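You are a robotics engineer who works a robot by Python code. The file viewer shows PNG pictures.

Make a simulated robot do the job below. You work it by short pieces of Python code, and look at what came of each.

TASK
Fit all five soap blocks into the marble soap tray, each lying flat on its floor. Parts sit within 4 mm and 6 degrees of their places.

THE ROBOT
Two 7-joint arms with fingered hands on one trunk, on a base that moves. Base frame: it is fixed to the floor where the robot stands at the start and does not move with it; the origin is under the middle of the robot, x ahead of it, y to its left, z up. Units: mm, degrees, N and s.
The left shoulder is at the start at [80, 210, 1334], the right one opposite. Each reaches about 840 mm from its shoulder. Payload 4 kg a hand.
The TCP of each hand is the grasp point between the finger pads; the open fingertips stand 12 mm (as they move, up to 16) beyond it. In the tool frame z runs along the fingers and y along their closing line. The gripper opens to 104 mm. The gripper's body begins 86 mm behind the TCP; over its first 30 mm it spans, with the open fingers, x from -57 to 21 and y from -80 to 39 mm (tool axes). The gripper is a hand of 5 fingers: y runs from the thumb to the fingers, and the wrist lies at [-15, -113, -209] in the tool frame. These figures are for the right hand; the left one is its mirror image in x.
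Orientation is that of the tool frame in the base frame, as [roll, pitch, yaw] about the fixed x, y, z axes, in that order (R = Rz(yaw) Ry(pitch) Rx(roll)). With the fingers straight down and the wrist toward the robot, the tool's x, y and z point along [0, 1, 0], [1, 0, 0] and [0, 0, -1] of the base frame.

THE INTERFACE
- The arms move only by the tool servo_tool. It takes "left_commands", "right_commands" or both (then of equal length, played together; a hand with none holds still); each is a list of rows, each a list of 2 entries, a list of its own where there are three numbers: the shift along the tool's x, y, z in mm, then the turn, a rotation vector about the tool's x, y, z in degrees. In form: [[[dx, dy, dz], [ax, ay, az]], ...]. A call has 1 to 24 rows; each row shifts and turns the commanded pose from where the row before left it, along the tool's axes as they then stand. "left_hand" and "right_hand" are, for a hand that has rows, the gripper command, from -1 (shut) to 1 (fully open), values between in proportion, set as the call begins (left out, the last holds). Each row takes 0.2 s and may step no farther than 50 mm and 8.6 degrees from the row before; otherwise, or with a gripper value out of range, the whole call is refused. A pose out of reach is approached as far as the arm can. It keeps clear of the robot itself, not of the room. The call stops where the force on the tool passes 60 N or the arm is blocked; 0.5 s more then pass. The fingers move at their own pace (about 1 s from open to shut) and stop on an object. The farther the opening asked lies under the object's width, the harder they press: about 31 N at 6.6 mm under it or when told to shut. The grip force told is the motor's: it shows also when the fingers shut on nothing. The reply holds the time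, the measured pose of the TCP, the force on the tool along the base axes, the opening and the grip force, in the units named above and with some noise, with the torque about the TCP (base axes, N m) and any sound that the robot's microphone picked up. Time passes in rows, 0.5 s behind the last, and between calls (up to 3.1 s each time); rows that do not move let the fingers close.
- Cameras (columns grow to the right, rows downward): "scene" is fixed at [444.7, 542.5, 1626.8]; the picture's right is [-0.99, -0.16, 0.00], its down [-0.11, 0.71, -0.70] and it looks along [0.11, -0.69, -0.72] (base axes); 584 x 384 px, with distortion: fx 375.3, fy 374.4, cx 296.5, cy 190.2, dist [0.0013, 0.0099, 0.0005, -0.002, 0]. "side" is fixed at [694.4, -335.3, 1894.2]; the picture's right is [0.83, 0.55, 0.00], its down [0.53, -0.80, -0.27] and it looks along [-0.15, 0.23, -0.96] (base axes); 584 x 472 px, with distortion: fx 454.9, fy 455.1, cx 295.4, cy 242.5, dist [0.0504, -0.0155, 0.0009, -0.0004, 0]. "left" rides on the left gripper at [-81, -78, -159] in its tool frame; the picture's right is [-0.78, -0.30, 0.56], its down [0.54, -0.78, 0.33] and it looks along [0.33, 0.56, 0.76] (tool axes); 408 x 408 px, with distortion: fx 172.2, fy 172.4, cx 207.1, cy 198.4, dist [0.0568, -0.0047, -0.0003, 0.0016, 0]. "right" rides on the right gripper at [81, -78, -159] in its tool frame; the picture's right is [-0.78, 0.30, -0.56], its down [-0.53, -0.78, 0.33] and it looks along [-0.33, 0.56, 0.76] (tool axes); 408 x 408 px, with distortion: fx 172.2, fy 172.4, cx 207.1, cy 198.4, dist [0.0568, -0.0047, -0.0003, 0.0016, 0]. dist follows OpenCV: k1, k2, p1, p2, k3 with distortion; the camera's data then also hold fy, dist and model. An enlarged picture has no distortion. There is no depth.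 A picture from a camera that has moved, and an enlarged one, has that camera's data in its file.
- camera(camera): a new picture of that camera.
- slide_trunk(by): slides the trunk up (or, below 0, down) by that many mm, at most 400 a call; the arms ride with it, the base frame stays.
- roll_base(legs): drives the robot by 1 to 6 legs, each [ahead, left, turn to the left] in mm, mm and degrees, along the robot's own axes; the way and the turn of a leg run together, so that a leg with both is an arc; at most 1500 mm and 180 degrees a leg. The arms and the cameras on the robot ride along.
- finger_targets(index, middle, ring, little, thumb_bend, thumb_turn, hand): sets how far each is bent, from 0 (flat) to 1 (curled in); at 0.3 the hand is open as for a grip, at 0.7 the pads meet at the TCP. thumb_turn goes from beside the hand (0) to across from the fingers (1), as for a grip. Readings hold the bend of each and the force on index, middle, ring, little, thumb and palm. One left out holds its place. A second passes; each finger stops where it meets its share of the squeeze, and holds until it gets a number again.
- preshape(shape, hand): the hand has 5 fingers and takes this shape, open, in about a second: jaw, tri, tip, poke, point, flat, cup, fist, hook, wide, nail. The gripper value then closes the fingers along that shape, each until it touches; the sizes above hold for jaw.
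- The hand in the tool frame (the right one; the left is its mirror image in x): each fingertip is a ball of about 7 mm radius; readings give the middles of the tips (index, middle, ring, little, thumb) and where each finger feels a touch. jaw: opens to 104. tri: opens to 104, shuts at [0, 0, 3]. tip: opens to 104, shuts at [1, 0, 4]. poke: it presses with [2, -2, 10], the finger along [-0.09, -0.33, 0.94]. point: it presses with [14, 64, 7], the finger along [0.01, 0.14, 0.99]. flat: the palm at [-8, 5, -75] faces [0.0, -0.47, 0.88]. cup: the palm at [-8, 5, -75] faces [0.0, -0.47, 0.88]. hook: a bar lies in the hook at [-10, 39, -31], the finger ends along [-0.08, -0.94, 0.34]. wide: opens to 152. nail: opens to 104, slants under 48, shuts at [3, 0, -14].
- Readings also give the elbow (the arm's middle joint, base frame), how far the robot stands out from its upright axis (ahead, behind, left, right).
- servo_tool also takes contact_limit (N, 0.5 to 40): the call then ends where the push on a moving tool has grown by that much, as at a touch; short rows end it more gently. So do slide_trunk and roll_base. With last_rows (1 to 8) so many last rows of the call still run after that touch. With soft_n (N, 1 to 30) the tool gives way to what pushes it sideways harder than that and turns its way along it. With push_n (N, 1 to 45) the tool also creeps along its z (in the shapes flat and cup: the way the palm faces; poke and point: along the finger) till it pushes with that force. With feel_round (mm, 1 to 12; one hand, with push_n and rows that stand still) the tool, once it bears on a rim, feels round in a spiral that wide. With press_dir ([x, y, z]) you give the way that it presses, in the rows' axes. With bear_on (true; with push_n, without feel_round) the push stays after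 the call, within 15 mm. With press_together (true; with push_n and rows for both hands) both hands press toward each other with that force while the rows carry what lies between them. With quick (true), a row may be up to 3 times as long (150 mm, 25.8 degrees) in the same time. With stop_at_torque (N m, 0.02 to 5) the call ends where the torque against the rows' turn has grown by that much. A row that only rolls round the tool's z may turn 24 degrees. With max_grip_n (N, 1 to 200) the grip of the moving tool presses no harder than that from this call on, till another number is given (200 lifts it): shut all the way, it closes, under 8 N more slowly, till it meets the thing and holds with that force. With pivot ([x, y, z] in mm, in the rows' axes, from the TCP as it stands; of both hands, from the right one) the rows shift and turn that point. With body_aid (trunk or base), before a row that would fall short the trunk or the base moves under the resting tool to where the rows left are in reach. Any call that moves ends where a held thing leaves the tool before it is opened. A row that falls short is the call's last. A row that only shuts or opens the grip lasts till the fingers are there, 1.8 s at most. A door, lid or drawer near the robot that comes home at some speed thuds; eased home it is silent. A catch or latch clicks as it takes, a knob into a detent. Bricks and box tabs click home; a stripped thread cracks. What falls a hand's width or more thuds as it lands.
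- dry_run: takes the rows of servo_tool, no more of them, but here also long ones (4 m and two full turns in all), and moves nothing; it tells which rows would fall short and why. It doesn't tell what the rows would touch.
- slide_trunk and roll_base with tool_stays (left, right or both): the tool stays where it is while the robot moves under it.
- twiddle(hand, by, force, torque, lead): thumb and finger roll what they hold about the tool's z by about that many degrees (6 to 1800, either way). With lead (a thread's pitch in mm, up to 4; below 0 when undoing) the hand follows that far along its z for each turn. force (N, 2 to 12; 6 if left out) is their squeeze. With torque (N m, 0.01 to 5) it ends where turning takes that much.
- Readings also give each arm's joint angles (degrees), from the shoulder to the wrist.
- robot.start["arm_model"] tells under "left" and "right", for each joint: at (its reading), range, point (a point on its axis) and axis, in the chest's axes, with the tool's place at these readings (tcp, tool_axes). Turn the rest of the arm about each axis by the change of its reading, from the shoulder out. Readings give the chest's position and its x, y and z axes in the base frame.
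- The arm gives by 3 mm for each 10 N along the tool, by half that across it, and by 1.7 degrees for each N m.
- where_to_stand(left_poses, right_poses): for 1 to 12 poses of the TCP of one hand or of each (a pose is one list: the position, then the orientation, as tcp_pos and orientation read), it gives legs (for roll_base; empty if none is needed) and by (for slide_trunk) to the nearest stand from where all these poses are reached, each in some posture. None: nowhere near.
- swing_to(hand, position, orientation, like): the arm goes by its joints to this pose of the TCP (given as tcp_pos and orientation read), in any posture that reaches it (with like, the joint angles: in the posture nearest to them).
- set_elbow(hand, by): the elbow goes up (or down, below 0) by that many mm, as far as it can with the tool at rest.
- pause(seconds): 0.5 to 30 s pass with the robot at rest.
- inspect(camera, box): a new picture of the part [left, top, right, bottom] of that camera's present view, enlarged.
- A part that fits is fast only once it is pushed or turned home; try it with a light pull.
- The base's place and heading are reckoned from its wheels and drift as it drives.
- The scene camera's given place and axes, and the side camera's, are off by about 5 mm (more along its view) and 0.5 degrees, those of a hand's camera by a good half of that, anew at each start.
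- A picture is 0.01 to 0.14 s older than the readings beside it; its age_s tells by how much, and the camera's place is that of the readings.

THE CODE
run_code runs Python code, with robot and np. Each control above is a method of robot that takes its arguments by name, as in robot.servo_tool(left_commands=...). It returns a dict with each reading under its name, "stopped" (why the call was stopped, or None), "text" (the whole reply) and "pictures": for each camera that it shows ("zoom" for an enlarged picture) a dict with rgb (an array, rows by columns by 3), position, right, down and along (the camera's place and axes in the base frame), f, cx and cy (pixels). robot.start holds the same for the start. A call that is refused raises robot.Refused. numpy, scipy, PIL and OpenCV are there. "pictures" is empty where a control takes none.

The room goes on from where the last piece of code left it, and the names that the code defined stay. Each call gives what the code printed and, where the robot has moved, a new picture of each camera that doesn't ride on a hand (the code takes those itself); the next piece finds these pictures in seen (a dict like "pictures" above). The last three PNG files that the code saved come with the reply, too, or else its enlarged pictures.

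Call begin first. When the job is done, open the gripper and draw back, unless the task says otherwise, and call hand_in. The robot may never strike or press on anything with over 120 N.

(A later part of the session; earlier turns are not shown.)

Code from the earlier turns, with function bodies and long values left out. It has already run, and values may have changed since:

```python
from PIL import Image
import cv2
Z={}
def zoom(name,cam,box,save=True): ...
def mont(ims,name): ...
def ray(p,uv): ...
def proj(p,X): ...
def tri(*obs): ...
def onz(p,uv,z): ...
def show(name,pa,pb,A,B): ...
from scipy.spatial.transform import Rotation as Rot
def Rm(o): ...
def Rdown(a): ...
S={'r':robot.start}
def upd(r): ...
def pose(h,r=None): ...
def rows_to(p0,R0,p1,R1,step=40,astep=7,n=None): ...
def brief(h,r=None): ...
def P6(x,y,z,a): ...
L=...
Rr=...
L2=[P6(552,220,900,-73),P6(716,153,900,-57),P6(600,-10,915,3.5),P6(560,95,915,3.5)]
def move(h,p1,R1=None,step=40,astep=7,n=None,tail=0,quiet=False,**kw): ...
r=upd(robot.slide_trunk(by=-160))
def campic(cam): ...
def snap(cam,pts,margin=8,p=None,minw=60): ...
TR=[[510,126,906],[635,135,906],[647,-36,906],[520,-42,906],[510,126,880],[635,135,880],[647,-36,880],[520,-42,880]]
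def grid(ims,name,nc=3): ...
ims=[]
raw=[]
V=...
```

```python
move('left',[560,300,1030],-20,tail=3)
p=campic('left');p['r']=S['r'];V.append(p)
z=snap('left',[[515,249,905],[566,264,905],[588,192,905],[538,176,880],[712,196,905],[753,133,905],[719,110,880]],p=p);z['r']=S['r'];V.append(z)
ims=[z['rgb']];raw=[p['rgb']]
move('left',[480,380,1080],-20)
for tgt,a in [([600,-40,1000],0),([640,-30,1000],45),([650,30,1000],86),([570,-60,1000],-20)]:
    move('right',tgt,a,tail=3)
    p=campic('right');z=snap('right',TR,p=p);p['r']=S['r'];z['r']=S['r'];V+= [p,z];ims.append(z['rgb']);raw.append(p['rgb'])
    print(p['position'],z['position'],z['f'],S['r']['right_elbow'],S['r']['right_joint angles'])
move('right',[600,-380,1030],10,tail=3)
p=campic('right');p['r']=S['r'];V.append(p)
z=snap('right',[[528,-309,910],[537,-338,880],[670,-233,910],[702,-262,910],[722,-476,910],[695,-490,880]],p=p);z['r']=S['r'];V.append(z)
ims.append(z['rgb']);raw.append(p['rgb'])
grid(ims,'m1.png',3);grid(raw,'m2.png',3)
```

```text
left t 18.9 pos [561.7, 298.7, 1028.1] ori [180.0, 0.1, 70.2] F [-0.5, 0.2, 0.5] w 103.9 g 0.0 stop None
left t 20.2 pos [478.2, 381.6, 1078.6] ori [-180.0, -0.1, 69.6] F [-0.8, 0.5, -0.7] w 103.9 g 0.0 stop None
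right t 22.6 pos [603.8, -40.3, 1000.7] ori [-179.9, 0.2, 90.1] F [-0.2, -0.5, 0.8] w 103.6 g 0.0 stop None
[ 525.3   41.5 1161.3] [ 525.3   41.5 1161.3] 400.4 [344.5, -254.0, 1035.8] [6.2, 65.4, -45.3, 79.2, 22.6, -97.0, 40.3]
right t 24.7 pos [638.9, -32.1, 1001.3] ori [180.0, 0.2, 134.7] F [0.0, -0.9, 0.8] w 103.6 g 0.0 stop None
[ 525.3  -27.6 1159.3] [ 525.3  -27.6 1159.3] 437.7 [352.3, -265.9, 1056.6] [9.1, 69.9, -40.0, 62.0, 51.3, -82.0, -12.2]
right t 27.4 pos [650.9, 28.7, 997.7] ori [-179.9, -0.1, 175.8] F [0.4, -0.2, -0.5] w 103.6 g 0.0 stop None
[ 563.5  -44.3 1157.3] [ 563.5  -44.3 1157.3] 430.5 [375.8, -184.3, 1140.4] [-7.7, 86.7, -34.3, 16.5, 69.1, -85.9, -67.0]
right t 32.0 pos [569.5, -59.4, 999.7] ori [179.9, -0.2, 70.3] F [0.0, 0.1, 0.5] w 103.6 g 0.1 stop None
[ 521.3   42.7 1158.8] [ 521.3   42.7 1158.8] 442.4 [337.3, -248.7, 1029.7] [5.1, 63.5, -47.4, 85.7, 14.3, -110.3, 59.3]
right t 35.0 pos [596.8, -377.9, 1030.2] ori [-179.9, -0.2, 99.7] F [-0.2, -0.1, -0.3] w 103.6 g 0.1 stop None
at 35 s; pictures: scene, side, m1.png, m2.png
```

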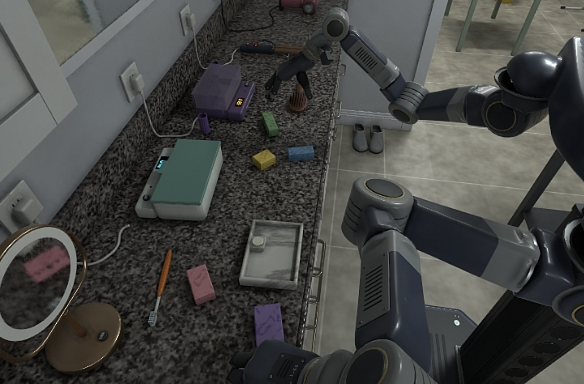

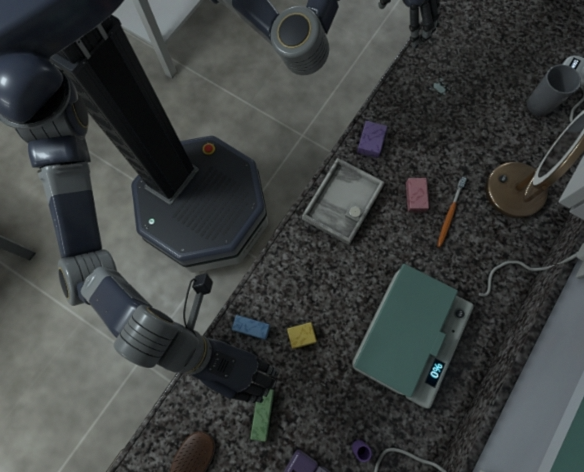

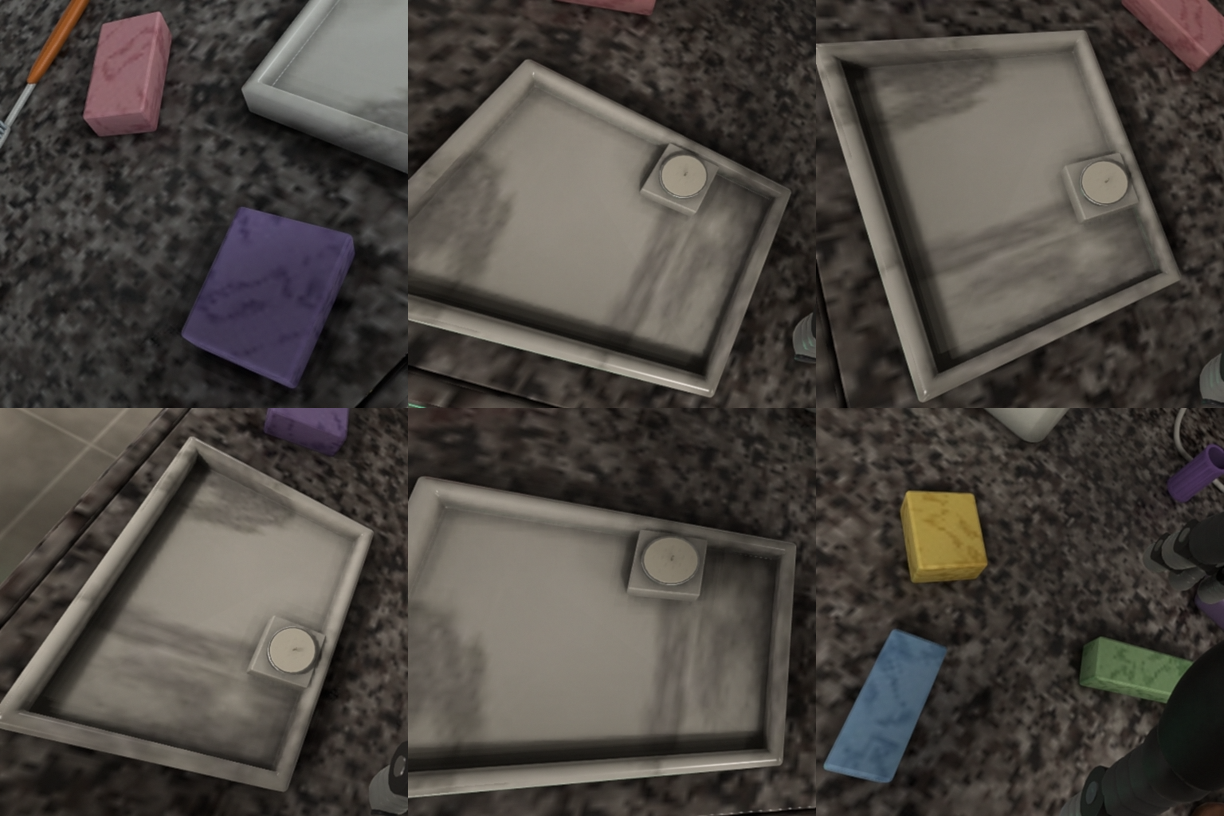

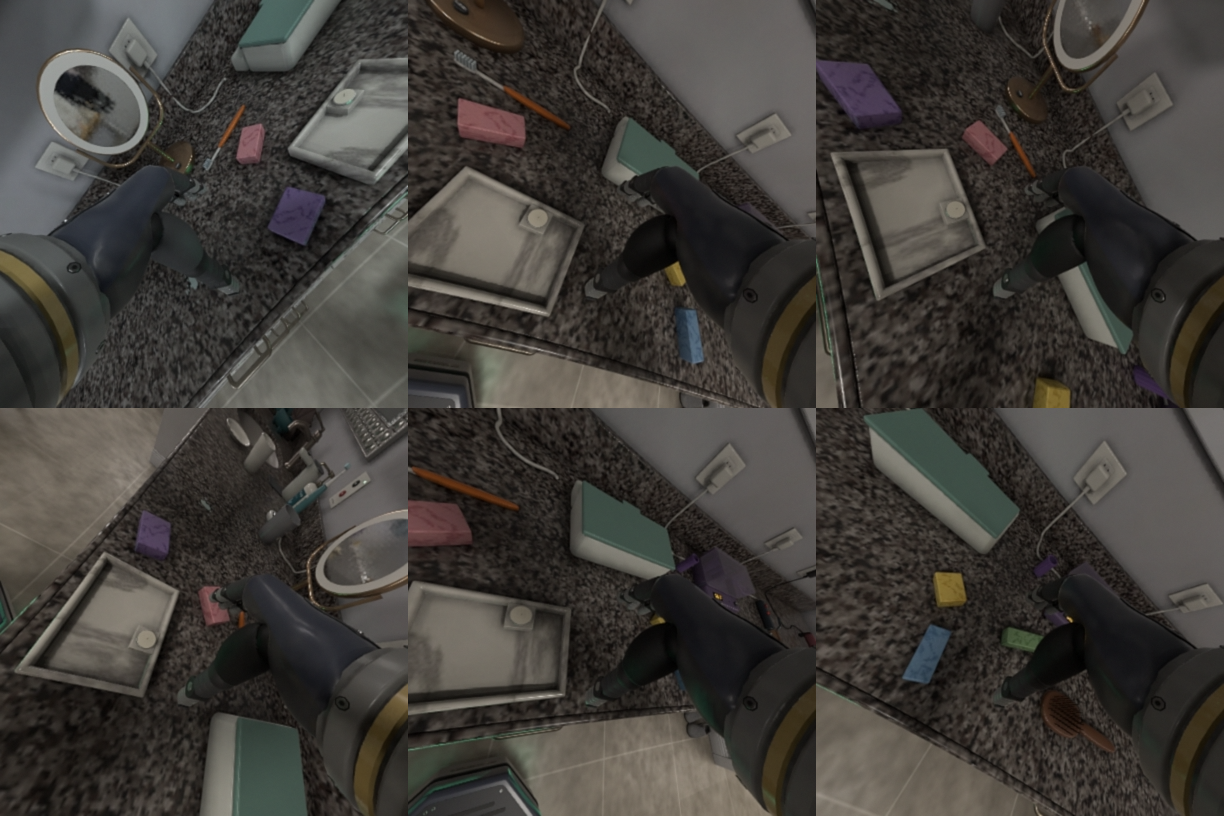

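```python
from scipy.optimize import least_squares
from scipy import ndimage as ndi
def zz(cam,box):
    z=robot.inspect(camera=cam,box=box)['pictures']['zoom'];z['cam']=cam;return z
Fx=[zz('side',[280,90,480,252]),zz('side',[230,200,430,362]),zz('side',[180,310,380,472]),zz('scene',[140,220,330,345]),zz('scene',[170,130,340,242])]
for k,z in Z.items(): z['cam']='side' if 'side' in k else 'scene'
CAL={c:np.zeros(6) for c in ('side','scene','left','right')}
def corr(p,d=None,extra=None):
    d=CAL[p['cam']] if d is None else d
    if extra is not None: d=d+extra
    A=np.c_[p['right'],p['down'],p['along']]
    U,_,Vt=np.linalg.svd(A);A=U@Vt
    B=A@Rot.from_rotvec(d[3:],degrees=True).as_matrix()
    q=dict(p);q['position']=np.array(p['position'])+A@d[:3];q['right'],q['down'],q['along']=B.T
    return q
X0,X1,Y0,Y1,RES=480,860,-540,380,1.0
gx,gy=np.meshgrid(np.arange(X0,X1,RES),np.arange(Y0,Y1,RES))
def rect(q,z,gx=gx,gy=gy):
    P=np.c_[gx.ravel(),gy.ravel(),np.full(gx.size,z)]
    uv=proj(q,P).astype(np.float32)
    D=P-q['position'];dep=D@q['along']
    uv[dep<0.45*np.linalg.norm(D,axis=1)]=-100
    u=uv[:,0].reshape(gx.shape);v=uv[:,1].reshape(gx.shape)
    H,W=q['rgb'].shape[:2]
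    return cv2.remap(q['rgb'],u,v,cv2.INTER_LINEAR),(u>1)&(v>1)&(u<W-2)&(v<H-2)
def bp(im):
    g=np.log(im.astype(np.float32).mean(2)+8)
    return cv2.GaussianBlur(g,(0,0),1.2)-cv2.GaussianBlur(g,(0,0),6)
def match(views,z0,sr=14,hw=16,st=24,extras=None):
    Q=[corr(p,extra=None if extras is None else extras[i]) for i,p in enumerate(views)]
    RR=[rect(q,z0) for q in Q];B=[bp(r[0]) for r in RR]
    obs=[]
    for cy in range(hw+sr,gx.shape[0]-hw-sr,st):
        for cx in range(hw+sr,gx.shape[1]-hw-sr,st):
            ok=[i for i in range(len(views)) if RR[i][1][cy-hw:cy+hw+1,cx-hw:cx+hw+1].all()]
            ref=[i for i in ok if i<3]
            if not ref: continue
            i0=ref[0];pt=RR[i0][0][cy-hw:cy+hw+1,cx-hw:cx+hw+1].astype(float)
            sm=cv2.GaussianBlur(pt,(0,0),2)
            if (sm.max(2)-sm.min(2)).max()>22 or sm.max()>105 or cx*RES+X0<520: continue
            T=B[i0][cy-hw:cy+hw+1,cx-hw:cx+hw+1];tr=[]
            for i in ok:
                if i==i0: continue
                m=cv2.matchTemplate(B[i][cy-hw-sr:cy+hw+sr+1,cx-hw-sr:cx+hw+sr+1],T,cv2.TM_CCOEFF_NORMED)
                y,x=np.unravel_index(m.argmax(),m.shape)
                if m[y,x]<0.75 or min(x,y)==0 or max(x,y)==2*sr: continue
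                dx=0.5*(m[y,x-1]-m[y,x+1])/(m[y,x-1]-2*m[y,x]+m[y,x+1]);dy=0.5*(m[y-1,x]-m[y+1,x])/(m[y-1,x]-2*m[y,x]+m[y+1,x])
                P=[X0+RES*(cx+x+dx-sr),Y0+RES*(cy+y+dy-sr),z0]
                obs.append((i0,i,*proj(Q[i0],[X0+RES*cx,Y0+RES*cy,z0])[0],*proj(Q[i],P)[0]))
    return np.array(obs)
def rays(p,uv):
    uv=np.atleast_2d(np.array(uv,float))
    if 'dist' in p:
        K=np.array([[p['f'],0,p['cx']],[0,p['fy'],p['cy']],[0,0,1]])
        xy=cv2.undistortPoints(uv.reshape(-1,1,2).copy(),K,np.array(p['dist'])).reshape(-1,2)
    else: xy=(uv-[p['cx'],p['cy']])/p['f']
    return p['along']+xy[:,:1]*p['right']+xy[:,1:]*p['down']
def onzs(p,uv,z):
    d=rays(p,uv);return p['position']+d*((z-p['position'][2])/d[:,2:3])
views=Fx+V
obs=match(views,880.)
print(len(obs),np.bincount(obs[:,1].astype(int),minlength=len(views)))
cams=['side','scene','left','right']
def resid(x,obs):
    z0=x[24];Q=[corr(p,x[6*cams.index(p['cam']):][:6]) for p in views]
    A=np.zeros((len(obs),3));Bq=A.copy()
    for i in range(len(views)):
        m=obs[:,0]==i
        if m.any(): A[m]=onzs(Q[i],obs[m,2:4],z0)
        m=obs[:,1]==i
        if m.any(): Bq[m]=onzs(Q[i],obs[m,4:6],z0)
    sig=np.array([5,5,8,.5,.5,.5]*2+[3,3,3,.3,.3,.3]*2)
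    return np.r_[(A-Bq)[:,:2].ravel(),x[:24]/sig]
x=np.r_[np.zeros(24),880.]
for it in range(2):
    s=least_squares(resid,x,args=(obs,),loss='soft_l1',f_scale=0.7);x=s.x
    for i,c in enumerate(cams): CAL[c]=x[6*i:6*i+6].copy();print(c,np.round(CAL[c],2).tolist())
    e=s.fun[:-24].reshape(-1,2);print('z0',x[24],'med',np.median(np.linalg.norm(e,axis=1)))
    for i in range(len(views)):
        m=obs[:,1]==i
        if m.any() and it: print(i,views[i]['cam'],'raw' if 'dist' in views[i] else 'zoom',m.sum(),np.round(np.median(e[m],0),2).tolist(),np.round(e[m].std(0),2).tolist())
    if not it: obs=match(views,x[24],sr=6);print(len(obs))
```

```text
1477 [  0  22  11  55 117  72  26 158  17 143  21  67  28 101  33  84  21 148  11  94   9  71   9 110  49]
side [-2.14, 1.96, 1.33, 0.15, -0.34, 0.23]
scene [1.57, -0.27, 12.55, -0.34, 0.72, 0.03]
left [1.66, 2.13, -0.85, 0.02, 0.22, 0.23]
right [-1.48, 0.11, 2.52, -0.21, 0.11, 0.48]
z0 876.085198228919 med 0.5793273369626246
1474
side [-1.81, 2.14, 1.47, 0.15, -0.36, 0.24]
scene [1.66, -0.12, 12.78, -0.34, 0.72, 0.04]
left [1.79, 2.18, -0.7, 0.02, 0.22, 0.22]
right [-1.55, 0.11, 2.65, -0.22, 0.11, 0.48]
z0 875.9034675525726 med 0.5809864146208843
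1 side zoom 24 [0.02, -0.02] [0.08, 0.06]
2 side zoom 10 [0.06, -0.06] [0.02, 0.02]
3 scene zoom 52 [0.03, -0.0] [0.89, 0.27]
4 scene zoom 115 [0.01, 0.03] [0.43, 0.13]
5 left raw 70 [-1.03, -0.25] [0.29, 0.38]
6 left zoom 24 [-0.27, -0.13] [0.12, 0.09]
7 left raw 155 [0.38, 0.42] [0.17, 0.23]
8 left zoom 17 [1.01, -0.03] [0.13, 0.18]
9 left raw 143 [-0.56, -0.4] [0.61, 0.4]
10 left zoom 23 [-0.35, -1.33] [1.13, 0.31]
11 left raw 64 [0.23, -0.17] [0.19, 0.18]
12 left zoom 25 [0.57, 0.22] [0.11, 0.16]
13 left raw 110 [-0.62, 0.41] [0.51, 0.27]
14 left zoom 35 [0.21, 0.43] [0.21, 0.15]
15 right raw 80 [0.11, -0.36] [0.24, 0.57]
16 right zoom 20 [0.25, 0.0] [0.06, 0.11]
17 right raw 149 [0.13, -0.75] [0.35, 0.45]
18 right zoom 10 [-0.15, -0.66] [0.17, 0.13]
19 right raw 100 [0.04, 0.0] [0.2, 0.41]
20 right zoom 9 [-0.6, 0.25] [0.21, 0.19]
21 right raw 70 [0.28, 0.9] [0.12, 0.15]
22 right zoom 9 [0.67, 1.22] [0.09, 0.04]
23 right raw 108 [-0.14, -0.0] [0.19, 0.26]
24 right zoom 52 [0.06, 0.53] [0.23, 0.19]
at 35 s; pictures: 102_zoom.png, 103_zoom.png, 104_zoom.png
```

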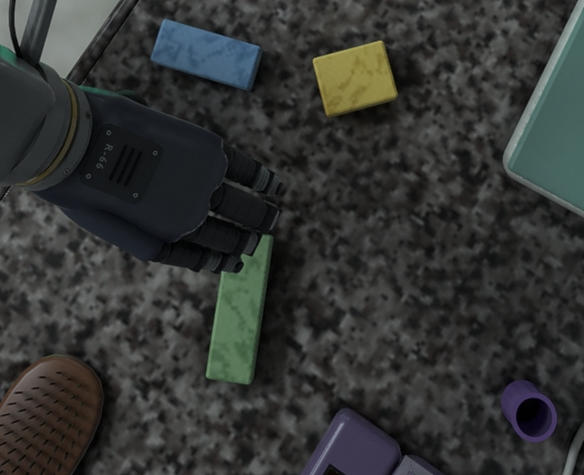

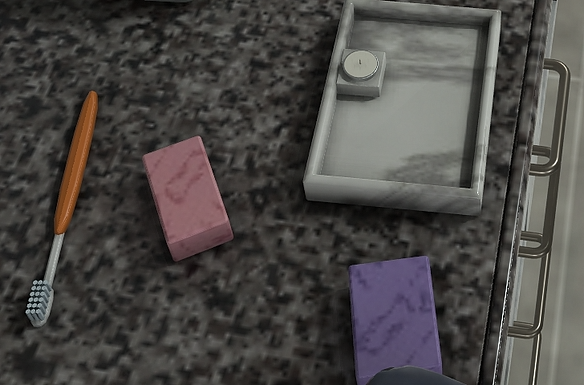

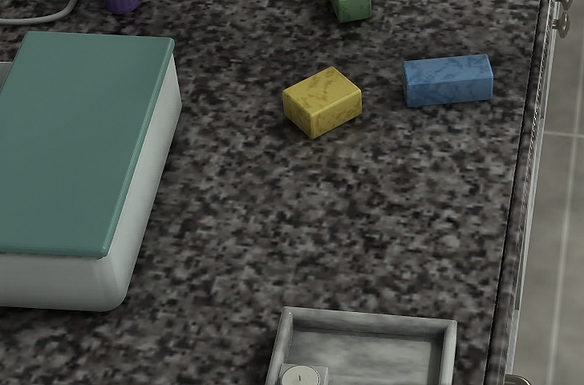

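```python
OFF={'raw':np.zeros(2),'zoom':np.zeros(2)}
def corr(p,d=None,extra=None,off=None):
    d=CAL[p['cam']] if d is None else d
    if extra is None: extra=p.get('extra')
    if extra is not None: d=d+extra
    A=np.c_[p['right'],p['down'],p['along']]
    U,_,Vt=np.linalg.svd(A);A=U@Vt
    B=A@Rot.from_rotvec(d[3:],degrees=True).as_matrix()
    q=dict(p);q['position']=np.array(p['position'])+A@d[:3];q['right'],q['down'],q['along']=B.T
    o=(off or OFF)['raw' if 'dist' in p else 'zoom'];q['cx']=p['cx']+o[0];q['cy']=p['cy']+o[1]
    return q
NP=len(V)//2
def unpack(x):
    off={'raw':x[25:27],'zoom':x[27:29]}
    return [corr(p,x[6*cams.index(p['cam']):][:6],extra=(x[29+6*((i-5)//2):][:6] if i>=5 else np.zeros(6)),off=off) for i,p in enumerate(views)]
def resid2(x,obs):
    z0=x[24];Q=unpack(x)
    A=np.zeros((len(obs),3));Bq=A.copy()
    for i in range(len(views)):
        m=obs[:,0]==i
        if m.any(): A[m]=onzs(Q[i],obs[m,2:4],z0)
        m=obs[:,1]==i
        if m.any(): Bq[m]=onzs(Q[i],obs[m,4:6],z0)
    sig=np.array([5,5,8,.5,.5,.5]*2+[3,3,3,.3,.3,.3]*2)
    return np.r_[(A-Bq)[:,:2].ravel()/0.4,x[:24]/sig,x[25:29]/0.7,x[29:]/np.tile([.3,.3,.3,.08,.08,.08],NP)]
x2=np.r_[x,np.zeros(4+6*NP)]
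def lossf(z):
    rho=np.empty((3,len(z)));n=2*len(obs)
    t=1+z;rho[0]=2*(np.sqrt(t)-1);rho[1]=t**-.5;rho[2]=-.5*t**-1.5
    rho[0,n:]=z[n:];rho[1,n:]=1;rho[2,n:]=0;return rho
s=least_squares(resid2,x2,args=(obs,),loss=lossf,max_nfev=25);x2=s.x
for i,c in enumerate(cams): CAL[c]=x2[6*i:6*i+6].copy();print(c,np.round(CAL[c],2).tolist())
OFF={'raw':x2[25:27].copy(),'zoom':x2[27:29].copy()};ZC=x2[24]
print(ZC,np.round(x2[25:29],2).tolist());print(np.round(x2[29:].reshape(-1,6),2).tolist())
for i,p in enumerate(V): p['extra']=x2[29+6*(i//2):][:6].copy()
e=s.fun[:2*len(obs)].reshape(-1,2)*.4;print('med',np.median(np.linalg.norm(e,axis=1)))
C={k:corr(z) for k,z in Z.items()}
Pt=show('tray',C['tray_side'],C['tray_scene'],[(261,56),(461,159),(314,422),(107,304)],[(395,323),(173,305),(224,74),(420,90)])
Pp=show('post',C['tray_side'],C['tray_scene'],[(323,251),(376,279),(347,329),(293,301)],[(267,184),(214,179),(224,137),(276,141)])
PB={}
PB['purple']=show('purple',C['pp_side'],C['pp_scene'],[(166,38),(259,61),(226,176),(134,153)],[(1052-584,326),(946-584,339),(936-584,197),(1036-584,185)])
PB['pink']=show('pink',C['pp_side'],C['pp_scene'],[(351,285),(428,285),(438,415),(359,417)],[(786-584,141),(711-584,169),(679-584,60),(750-584,35)])
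PB['blue']=show('blue',C['by_side'],C['by_scene'],[(66,137),(260,190),(237,278),(40,219)],[(1044-584,260),(906-584,272),(899-584,235),(1036-584,224)])
PB['yellow']=show('yellow',C['by_side'],C['by_scene'],[(363,214),(504,179),(533,295),(392,332)],[(834-584,281),(754-584,321),(708-584,283),(790-584,243)])
PB['green']=show('green',C['g_side'],C['by_scene'],[(266,68),(370,80),(319,431),(213,416)],[(849-584,130),(797-584,139),(759-584,44),(808-584,37)])
```

```text
side [-3.29, 1.93, -0.05, 0.18, -0.26, 0.18]
scene [0.97, -2.07, 11.22, -0.34, 0.72, -0.0]
left [-0.19, 1.06, -2.55, 0.05, 0.19, 0.16]
right [-0.9, -0.14, 1.38, 0.03, 0.13, 0.49]
878.4702299742215 [-0.33, -0.39, -0.27, -0.33]
[[0.27, 0.3, 0.11, -0.0, 0.07, -0.03], [-0.35, 0.21, -0.11, -0.02, -0.06, 0.03], [0.14, -0.53, 0.37, 0.02, -0.0, 0.06], [0.03, -0.23, 0.13, 0.07, 0.02, 0.03], [-0.09, 0.26, -0.53, -0.06, -0.01, -0.08], [-0.16, -0.04, 0.49, 0.01, 0.06, 0.03], [0.47, 0.94, -0.64, 0.0, 0.06, 0.0], [0.23, -0.33, 0.38, -0.08, -0.01, -0.04], [-0.31, -0.36, -0.09, 0.07, -0.12, 0.03], [-0.24, -0.2, -0.13, 0.0, 0.01, 0.02]]
med 0.09422158966580141
tray [501.4 123.8 903.1] [1.1 1.1]
tray [625.6 131.6 902.7] [0.3 0.3]
tray [636.6 -38.3 900.6] [0.2 0.2]
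tray [510.1 -43.7 902.4] [0.5 0.5]
  sides [124.4 170.3 126.6 167.8] c [568.4  43.4 902.2]
post [590.7  44.2 904.6] [0.6 0.6]
post [622.7  45.9 905.1] [0.5 0.5]
post [624.3  13.7 904.2] [0.5 0.5]
post [592.1  11.5 904. ] [0.6 0.6]
  sides [32.1 32.3 32.3 32.7] c [607.4  28.8 904.5]
purple [506.9 245.6 903. ] [0.1 0.1]
purple [557.9 260.7 904.4] [0.5 0.5]
purple [579.2 188.7 905.7] [0. 0.]
purple [528.8 173.3 904.6] [0.6 0.6]
  sides [53.2 75.2 52.7 75.6] c [543.2 217.1 904.4]
pink [668.1 169.6 905.4] [0.8 0.8]
pink [702.8 192.1 905.9] [1. 1.]
pink [743.7 129.8 904.9] [0.9 0.9]
pink [709.4 106.5 903.4] [0.6 0.6]
  sides [41.4 74.5 41.4 75.4] c [706.  149.5 904.9]
blue [ 516.9 -312.7  904.7] [0. 0.]
blue [ 587.9 -289.3  906.2] [0.1 0.1]
blue [ 597.8 -320.2  904.9] [0.8 0.8]
blue [ 525.5 -342.4  904.2] [0.6 0.6]
  sides [74.8 32.5 75.6 31. ] c [ 557.  -316.2  905. ]
yellow [ 624.2 -275.8  906.4] [0. 0.]
yellow [ 659.6 -237.   907.2] [0.8 0.8]
yellow [ 691. -266.  904.] [0.8 0.8]
yellow [ 655.2 -305.2  903.9] [1. 1.]
  sides [52.5 42.8 53.1 42.8] c [ 657.5 -271.   905.4]
green [ 641.1 -408.5  905. ] [0.1 0.1]
green [ 668.8 -394.2  905.8] [0.2 0.2]
green [ 710.7 -483.   905.4] [0.5 0.5]
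green [ 683.1 -496.8  904.3] [0.1 0.1]
  sides [31.2 98.3 30.9 97.8] c [ 675.9 -445.6  905.1]
at 35 s; pictures: none, as the robot has not moved
```

```python
from scipy.spatial import ConvexHull
import itertools
HUE={'purple':262,'pink':348,'blue':208,'yellow':52,'green':122}
def boxpts(dim,b=1.5):
    P=[]
    for sg in itertools.product([-1,1],repeat=3):
        c=np.array(sg)*(np.array(dim)/2-b)
        for d in ([1,0,0],[0,1,0],[0,0,1],[.707,.707,0],[.707,0,.707],[0,.707,.707],[.577,.577,.577]):
            P.append(c+b*np.array(d)*sg)
    return np.array(P)
def chroma(rgb,name):
    f=rgb.astype(np.float32);g=f.mean(2,keepdims=True)
    c=cv2.cvtColor(np.array([[[HUE[name],1,1]]],np.float32),cv2.COLOR_HSV2RGB)[0,0];c=c-c.mean();c/=np.linalg.norm(c)
    d=f-g;a=d@c;o=np.linalg.norm(d-a[...,None]*c,axis=2)
    return a-0.8*o
def hull2(q,W):
    uv=proj(q,W);h=ConvexHull(uv);return uv[h.vertices],h.equations
def edgepts(q,name,W,sr=7):
    ch=chroma(q['rgb'],name);uv,eq=hull2(q,W);out=[]
    H,Wd=ch.shape;ts=np.arange(-sr-3,sr+3.01,.25)
    for a,b in zip(uv,np.roll(uv,-1,0)):
        Ln=np.linalg.norm(b-a)
        if Ln<12: continue
        t=(b-a)/Ln;n=np.array([t[1],-t[0]])
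        for s_ in np.arange(3,Ln-3,3):
            c=a+t*s_;pts=c+ts[:,None]*n
            if pts.min()<1 or pts[:,0].max()>Wd-2 or pts[:,1].max()>H-2: continue
            v=ndi.map_coordinates(ch,[pts[:,1],pts[:,0]],order=1)
            g=ndi.gaussian_filter1d(v,3,order=1);k=12+np.argmin(g[12:-12])
            hi=v[k-10:k-5].mean();lo=v[k+6:k+11].mean()
            if hi<10 or hi-lo<8 or lo>0.5*hi: continue
            th=(hi+lo)/2;j=np.where((v[k-6:k+6]>=th)&(v[k-5:k+7]<th))[0]
            if not len(j): continue
            j=j[0]+k-6;out.append(c+n*(ts[j]+.25*(v[j]-th)/(v[j]-v[j+1])))
    return np.array(out).reshape(-1,2)
def bw(par,dim,b=1.5):
    return boxpts(dim,b)@Rm([par[4],par[5],par[3]]).T+par[:3]
def sdist(q,W,E):
    uv,eq=hull2(q,W);dep=(W.mean(0)-q['position'])@q['along']
    return (E@eq[:,:2].T+eq[:,2]).max(1)*dep/q['f']
def draw(q,W,E=None,im=None,col=(255,255,0),sc=2):
    if im is None: im=cv2.resize(np.clip(q['rgb']*1.3,0,255).astype(np.uint8),None,fx=sc,fy=sc,interpolation=cv2.INTER_CUBIC)
    if W is not None:
        uv,_=hull2(q,W);cv2.polylines(im,[np.round(((uv+.5)*sc-.5)*16).astype(np.int32)],True,col,1,cv2.LINE_AA,4)
    if E is not None:
        for e in E: cv2.circle(im,tuple(np.round((e+.5)*sc-.5).astype(int)),1,(255,0,0),-1)
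    return im
BV={'purple':[C['pp_side'],C['pp_scene'],corr(V[9]),corr(Fx[0])],'pink':[C['pp_side'],C['pp_scene'],corr(V[9]),corr(Fx[0]),corr(Fx[3])],
 'blue':[C['by_side'],C['by_scene'],corr(V[19]),corr(Fx[4])],'yellow':[C['by_side'],C['by_scene'],corr(V[19]),corr(Fx[4])],'green':[C['g_side'],C['by_scene'],corr(V[19])]}
DIM={'purple':[75,53,27],'pink':[75,42,27],'blue':[75,31,27],'yellow':[53,42,27],'green':[97,31,27]}
YAW={'purple':-73,'pink':-56.6,'blue':18,'yellow':47.7,'green':-64.2}
BP={};ims=[]
for n in DIM:
    y=np.r_[PB[n].mean(0)[:2],892,YAW[n],DIM[n]].astype(float)
    f=lambda y:bw(np.r_[y[:4],0,0],y[4:7])
    for sr in (10,5,3):
        E=[edgepts(q,n,f(y),sr) for q in BV[n]]
        s=least_squares(lambda y:np.concatenate([sdist(q,f(y),e) for q,e in zip(BV[n],E) if len(e)]),y,loss='cauchy',f_scale=.3);y=s.x
    print(n,np.round(y,2).tolist(),'bottom',round(y[2]-y[6]/2,1),'top',round(y[2]+y[6]/2,1),'rms',s.fun.std().round(2),[len(e) for e in E])
    BP[n]=y
    if n in('pink','yellow'): ims+=[draw(q,f(y),None,sc=1) for q,e in zip(BV[n][:3],E)]
grid(ims,'m1.png',3)
```

```text
purple [543.41, 216.77, 892.51, -72.97, 76.03, 53.71, 26.38] bottom 879.3 top 905.7 rms 0.17 [142, 160, 168, 93]
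pink [706.02, 149.59, 892.55, -56.66, 75.53, 42.56, 27.07] bottom 879.0 top 906.1 rms 0.12 [117, 130, 107, 74, 103]
blue [555.65, -316.29, 892.56, 17.38, 73.65, 31.67, 26.87] bottom 879.1 top 906.0 rms 0.55 [173, 120, 124, 76]
yellow [657.42, -270.35, 892.67, 48.17, 53.65, 42.26, 26.86] bottom 879.2 top 906.1 rms 0.34 [157, 110, 92, 68]
green [675.86, -446.11, 892.57, -64.52, 97.72, 31.5, 26.81] bottom 879.2 top 906.0 rms 0.27 [186, 72, 37]
at 35 s; pictures: m1.png
```

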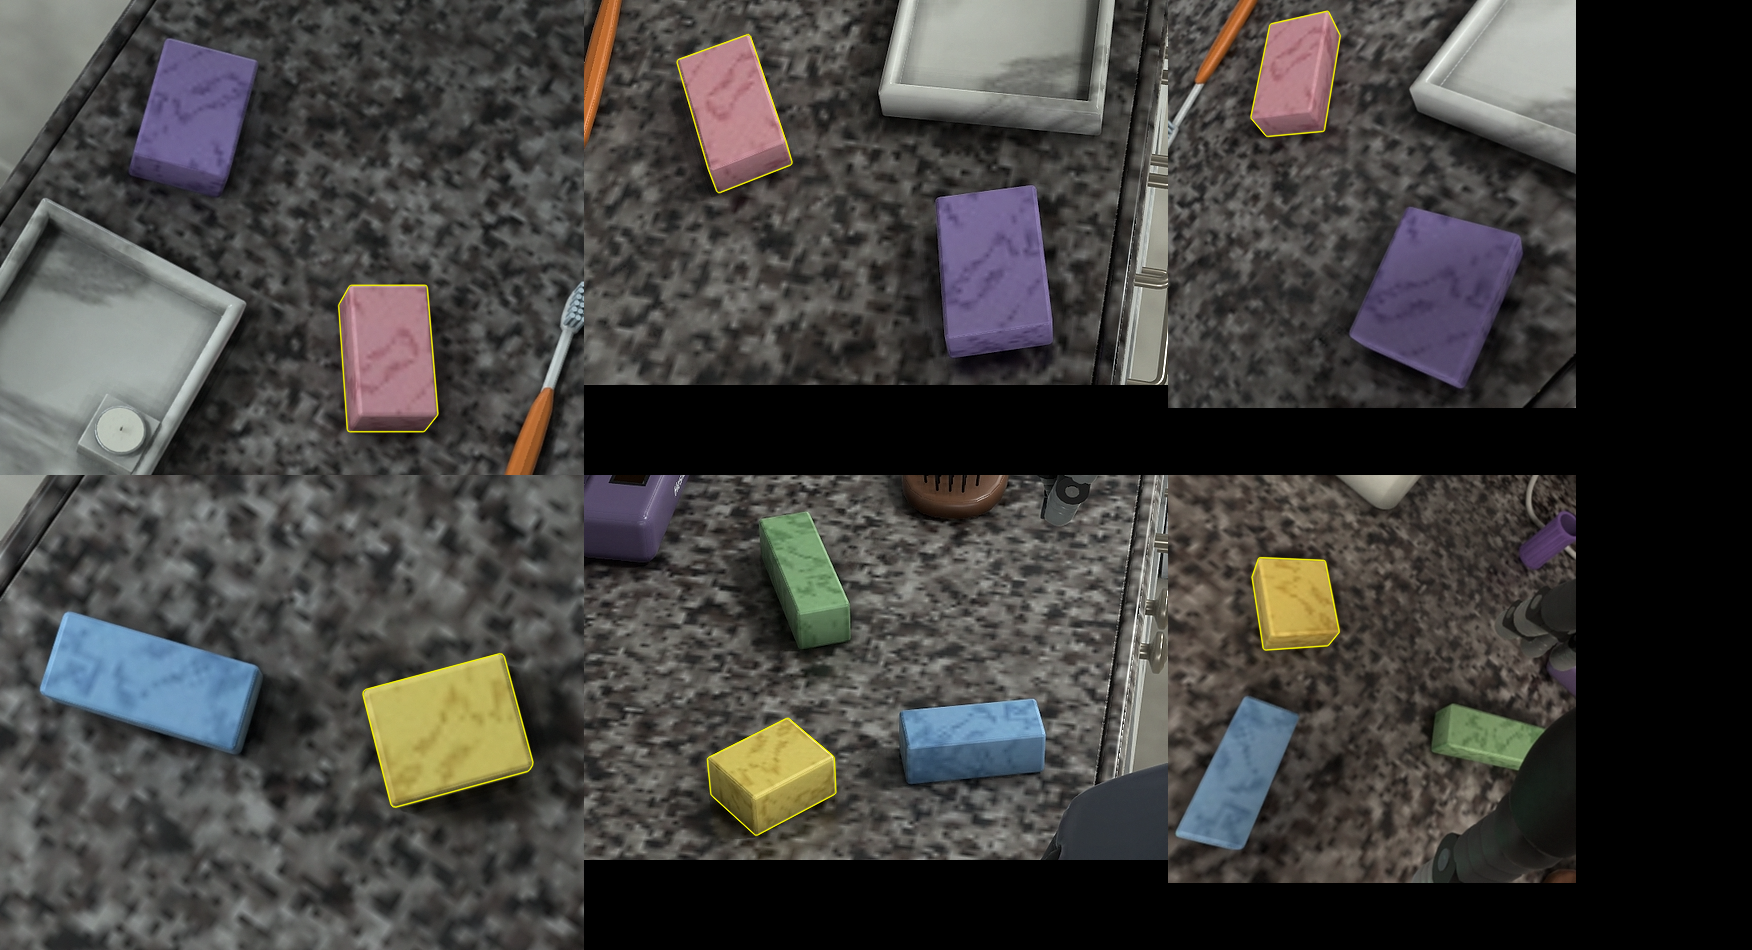

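```python
DIM={'purple':[75.6,53.6,27],'pink':[75.6,42.5,27],'blue':[75.6,31.5,27],'yellow':[53.6,42.5,27],'green':[97.7,31.5,27]}
TP=np.array([568.4,43.4,3.1])
def T2W(a,b,z,TP_=None):
    t=TP if TP_ is None else TP_
    c,s=np.cos(np.radians(t[2])),np.sin(np.radians(t[2]));a=np.asarray(a,float);b=np.asarray(b,float)
    return np.stack([t[0]+c*a-s*b,t[1]+s*a+c*b,z+0*a],-1)
def W2T(P):
    c,s=np.cos(np.radians(TP[2])),np.sin(np.radians(TP[2]));d=np.asarray(P)[...,:2]-TP[:2]
    return np.stack([c*d[...,0]+s*d[...,1],-s*d[...,0]+c*d[...,1]],-1)
def trect(q,z,sc=4,A=75,Bb=95,lines=True,gain=1.3):
    bb,aa=np.meshgrid(Bb-np.arange(2*Bb*sc)/sc,A-np.arange(2*A*sc)/sc)
    W=T2W(aa,bb,z);im,_=rect(q,z,W[...,0],W[...,1]);im=np.clip(im*gain,0,255).astype(np.uint8)
    if lines:
        for (ha,hb,col) in [(55,77,(255,0,0)),(63,85,(0,255,0))]:
            for t in np.arange(-hb,hb+1,6):
                for sg in(-1,1): cv2.line(im,(int((Bb-t)*sc),int((A-sg*ha)*sc)),(int((Bb-t)*sc)+4,int((A-sg*ha)*sc)),col,1)
            for t in np.arange(-ha,ha+1,6):
                for sg in(-1,1): cv2.line(im,(int((Bb-sg*hb)*sc),int((A-t)*sc)),(int((Bb-sg*hb)*sc),int((A-t)*sc)+4),col,1)
    return im
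TV=[C['tray_side'],C['tray_scene'],corr(V[1]),corr(V[3]),corr(V[5]),corr(V[7]),corr(V[11]),corr(V[13]),corr(V[15]),corr(V[17])]
grid([trect(TV[i],902.5) for i in (0,1,3,4)],'m1.png',2)
grid([trect(TV[i],902.5) for i in (6,7,8,9)],'m2.png',2)
```

```text
at 35 s; pictures: m1.png, m2.png
```

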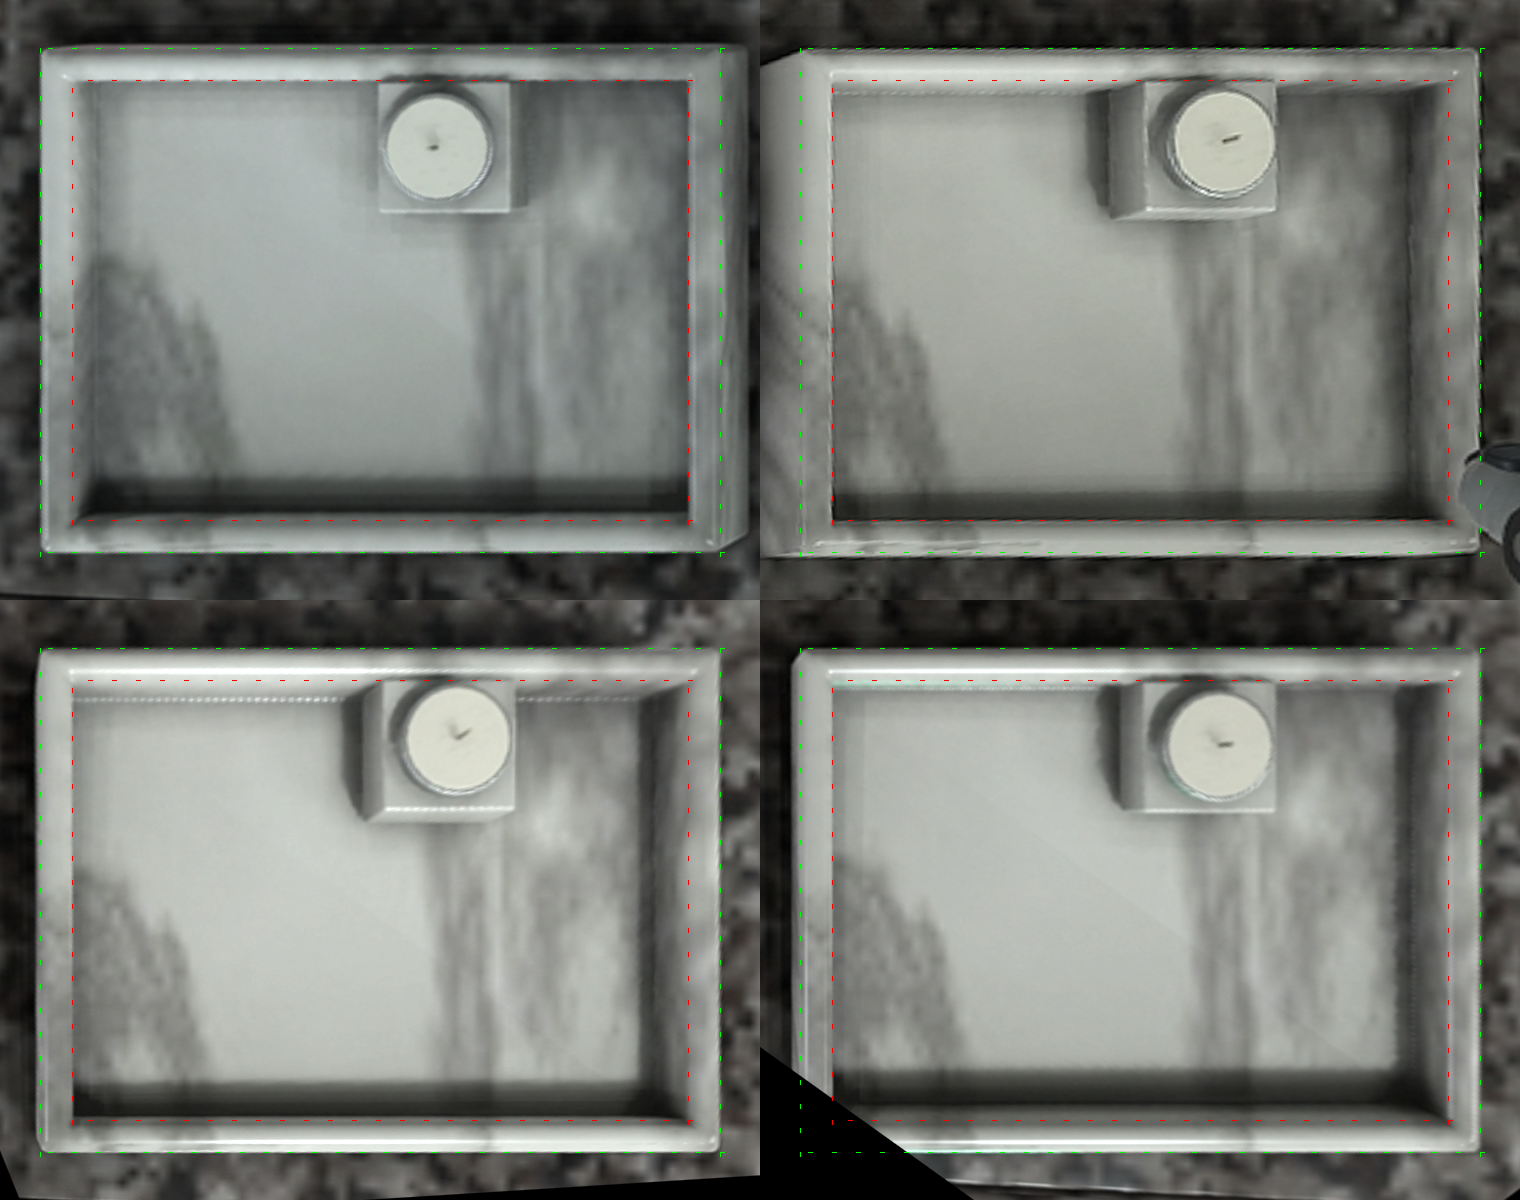

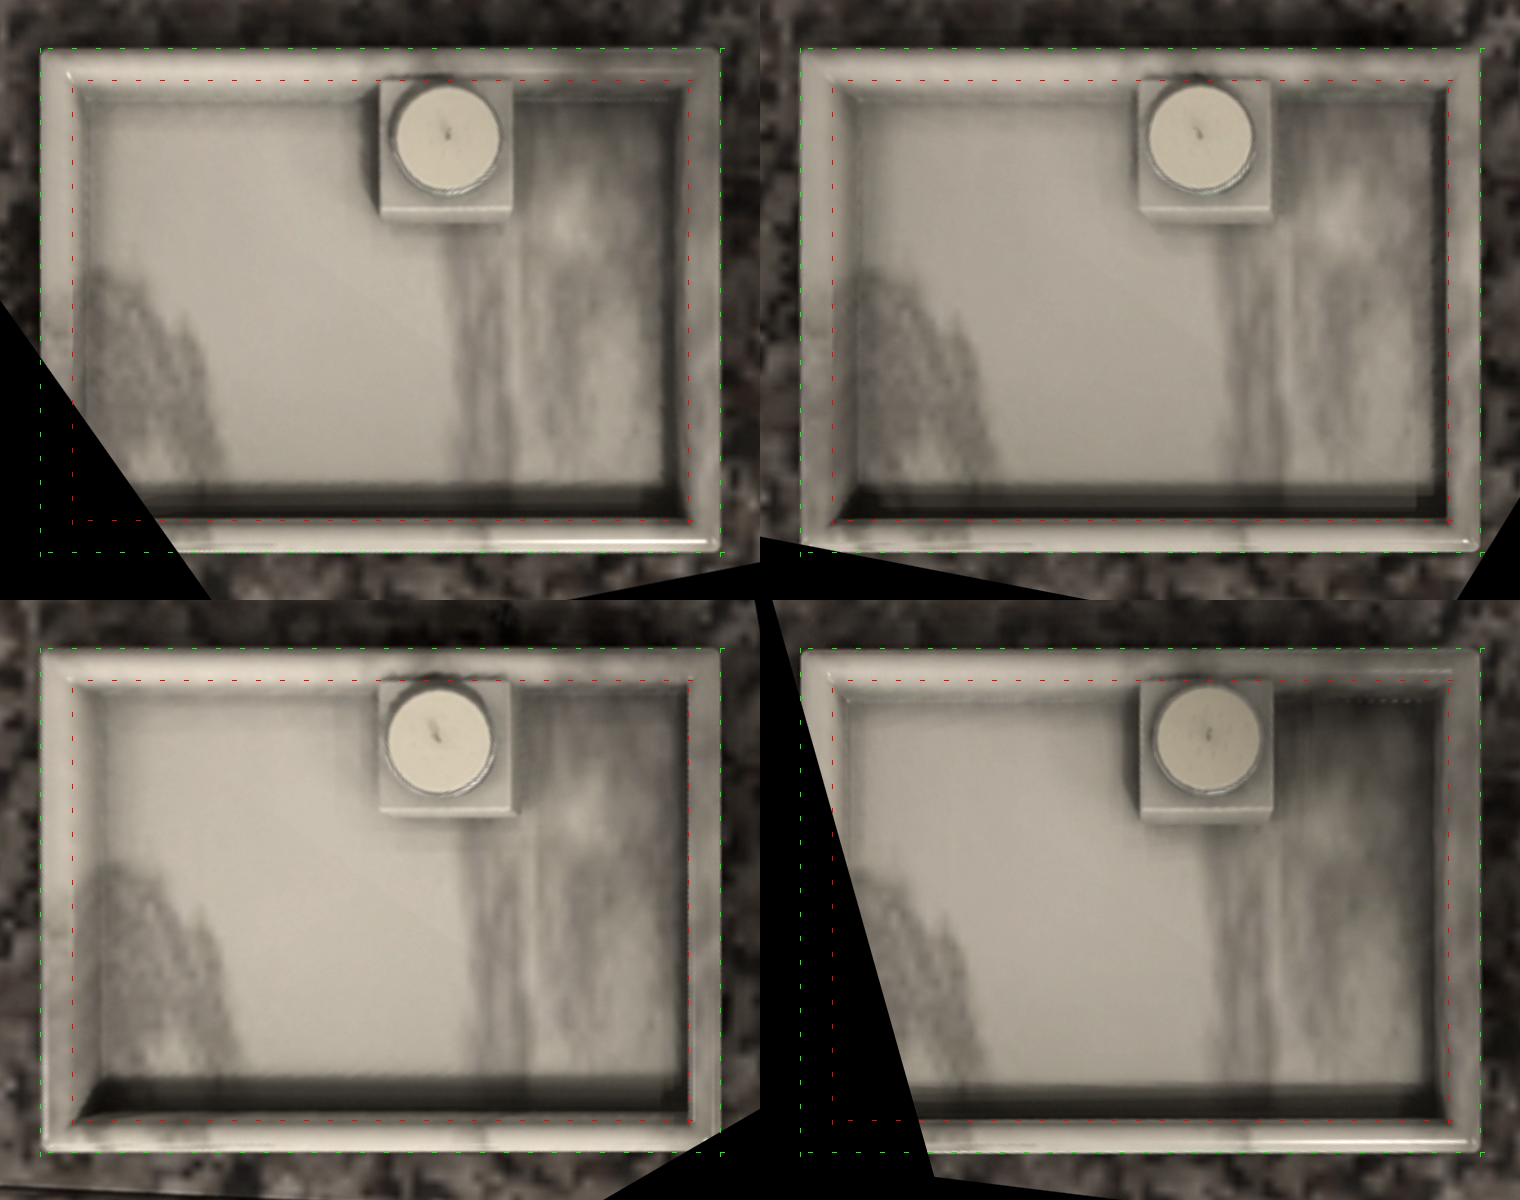

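```python
def fitblock(n,Q,par,free=(0,1,2,3,4,5),srs=(10,5,3),pri=None,b=1.5):
    par=np.array(par,float);free=list(free);p0=par.copy()
    def full(y):
        p=par.copy();p[free]=y;return p
    y=par[free].copy()
    sg=np.array([5,5,5,5,3,3.]) if pri is None else np.array(pri,float)
    for sr in srs:
        E=[edgepts(q,n,bw(full(y),DIM[n],b),sr) for q in Q]
        def res(y):
            W=bw(full(y),DIM[n],b)
            return np.concatenate([sdist(q,W,e) for q,e in zip(Q,E) if len(e)]+[0.3*(full(y)-p0)/sg])
        s=least_squares(res,y,loss='cauchy',f_scale=.3 if sr<6 else 1.0);y=s.x
    W=bw(full(y),DIM[n],b)
    return full(y),E,[(len(e),round(float(np.median(np.abs(sdist(q,W,e)))),2)) if len(e) else (0,0) for q,e in zip(Q,E)]
for n in DIM:
    par,E,st=fitblock(n,BV[n],np.r_[BP[n][:2],892.55,BP[n][3],0,0],free=(0,1,3));BP[n]=par;print(n,np.round(par,2).tolist(),st)
TGT={'pink':(16.5,-55,0),'green':(-38.5,-27.5,90),'yellow':(0,-5.5,90),'purple':(-16.5,49.5,0),'blue':(38.5,38.5,90)}
ZERO=[[0,0,0],[0,0,0]]
def grip(h,v,n=3,**kw):
    return upd(robot.servo_tool(**{h+'_commands':[ZERO]*n,h+'_hand':v},**kw))
r=upd(robot.preshape(shape='tri',hand='right'));print(r['right_gripper_width'],r['right_fingertips'],r['right_bend'])
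for v in (0.5,0.1,-0.2,-0.4):
    r=grip('right',v);print(v,r['right_gripper_width'],r['right_fingertips'])
r=grip('right',0.1)
move('right',[556.7,-316,960],-72.4,tail=3)
p=campic('right');print(S['r']['right_elbow'],S['r']['right_joint angles'])
z=snap('right',np.r_[bw(BP['blue'],DIM['blue']),[[556,-316,965],[570,-350,960],[545,-280,960]]],margin=20,p=p)
grid([p['rgb'],draw(corr(z),bw(BP['blue'],DIM['blue']),sc=1)],'m1.png',2)
```

```text
purple [543.39, 216.77, 892.55, -72.97, 0.0, 0.0] [(142, 0.1), (159, 0.08), (169, 0.12), (94, 0.16)]
pink [706.03, 149.58, 892.55, -56.66, 0.0, 0.0] [(116, 0.1), (130, 0.09), (107, 0.05), (75, 0.12), (101, 0.06)]
blue [556.53, -315.98, 892.55, 17.37, 0.0, 0.0] [(152, 0.08), (117, 0.03), (125, 0.13), (76, 0.06)]
yellow [657.49, -270.43, 892.55, 48.17, 0.0, 0.0] [(157, 0.11), (110, 0.11), (92, 0.11), (68, 0.13)]
green [675.86, -446.11, 892.55, -64.51, 0.0, 0.0] [(182, 0.02), (74, 0.05), (37, 0.15)]
102.0 [[8.2, 57.7, 2.6], [-9.0, 59.4, 3.7], [-25.2, -6.7, -52.8], [-36.8, -8.5, -57.4], [-0.3, -58.9, 1.8]] [0.31, 0.3, 0.93, 0.93, 0.3, 0.97]
0.5 77.5 [[9.3, 46.4, 4.5], [-8.6, 46.0, 3.8], [-24.5, -6.1, -55.7], [-36.5, -7.9, -61.4], [-0.6, -47.1, 3.5]]
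0.1 56.8 [[9.2, 36.3, 3.7], [-9.2, 35.8, 3.7], [-24.5, -6.1, -55.7], [-35.5, -8.2, -61.7], [-0.1, -36.4, 2.3]]
-0.2 42.2 [[8.8, 28.0, 4.2], [-8.8, 28.1, 3.9], [-25.4, -6.6, -56.0], [-36.1, -8.0, -61.7], [0.5, -29.3, 3.8]]
-0.4 30.6 [[8.9, 22.0, 3.3], [-9.1, 21.9, 4.0], [-25.2, -7.4, -56.0], [-37.0, -7.8, -61.8], [0.4, -22.6, 2.9]]
right t 45.7 pos [559.2, -317.4, 958.4] ori [180.0, 0.1, 17.7] F [0.2, -0.3, -0.1] w 56.2 g 0.0 stop None
[291.4, -398.0, 1072.4] [38.0, 71.5, -68.4, 82.0, 28.5, -115.4, 94.5]
at 46 s; pictures: scene, side, m1.png
```

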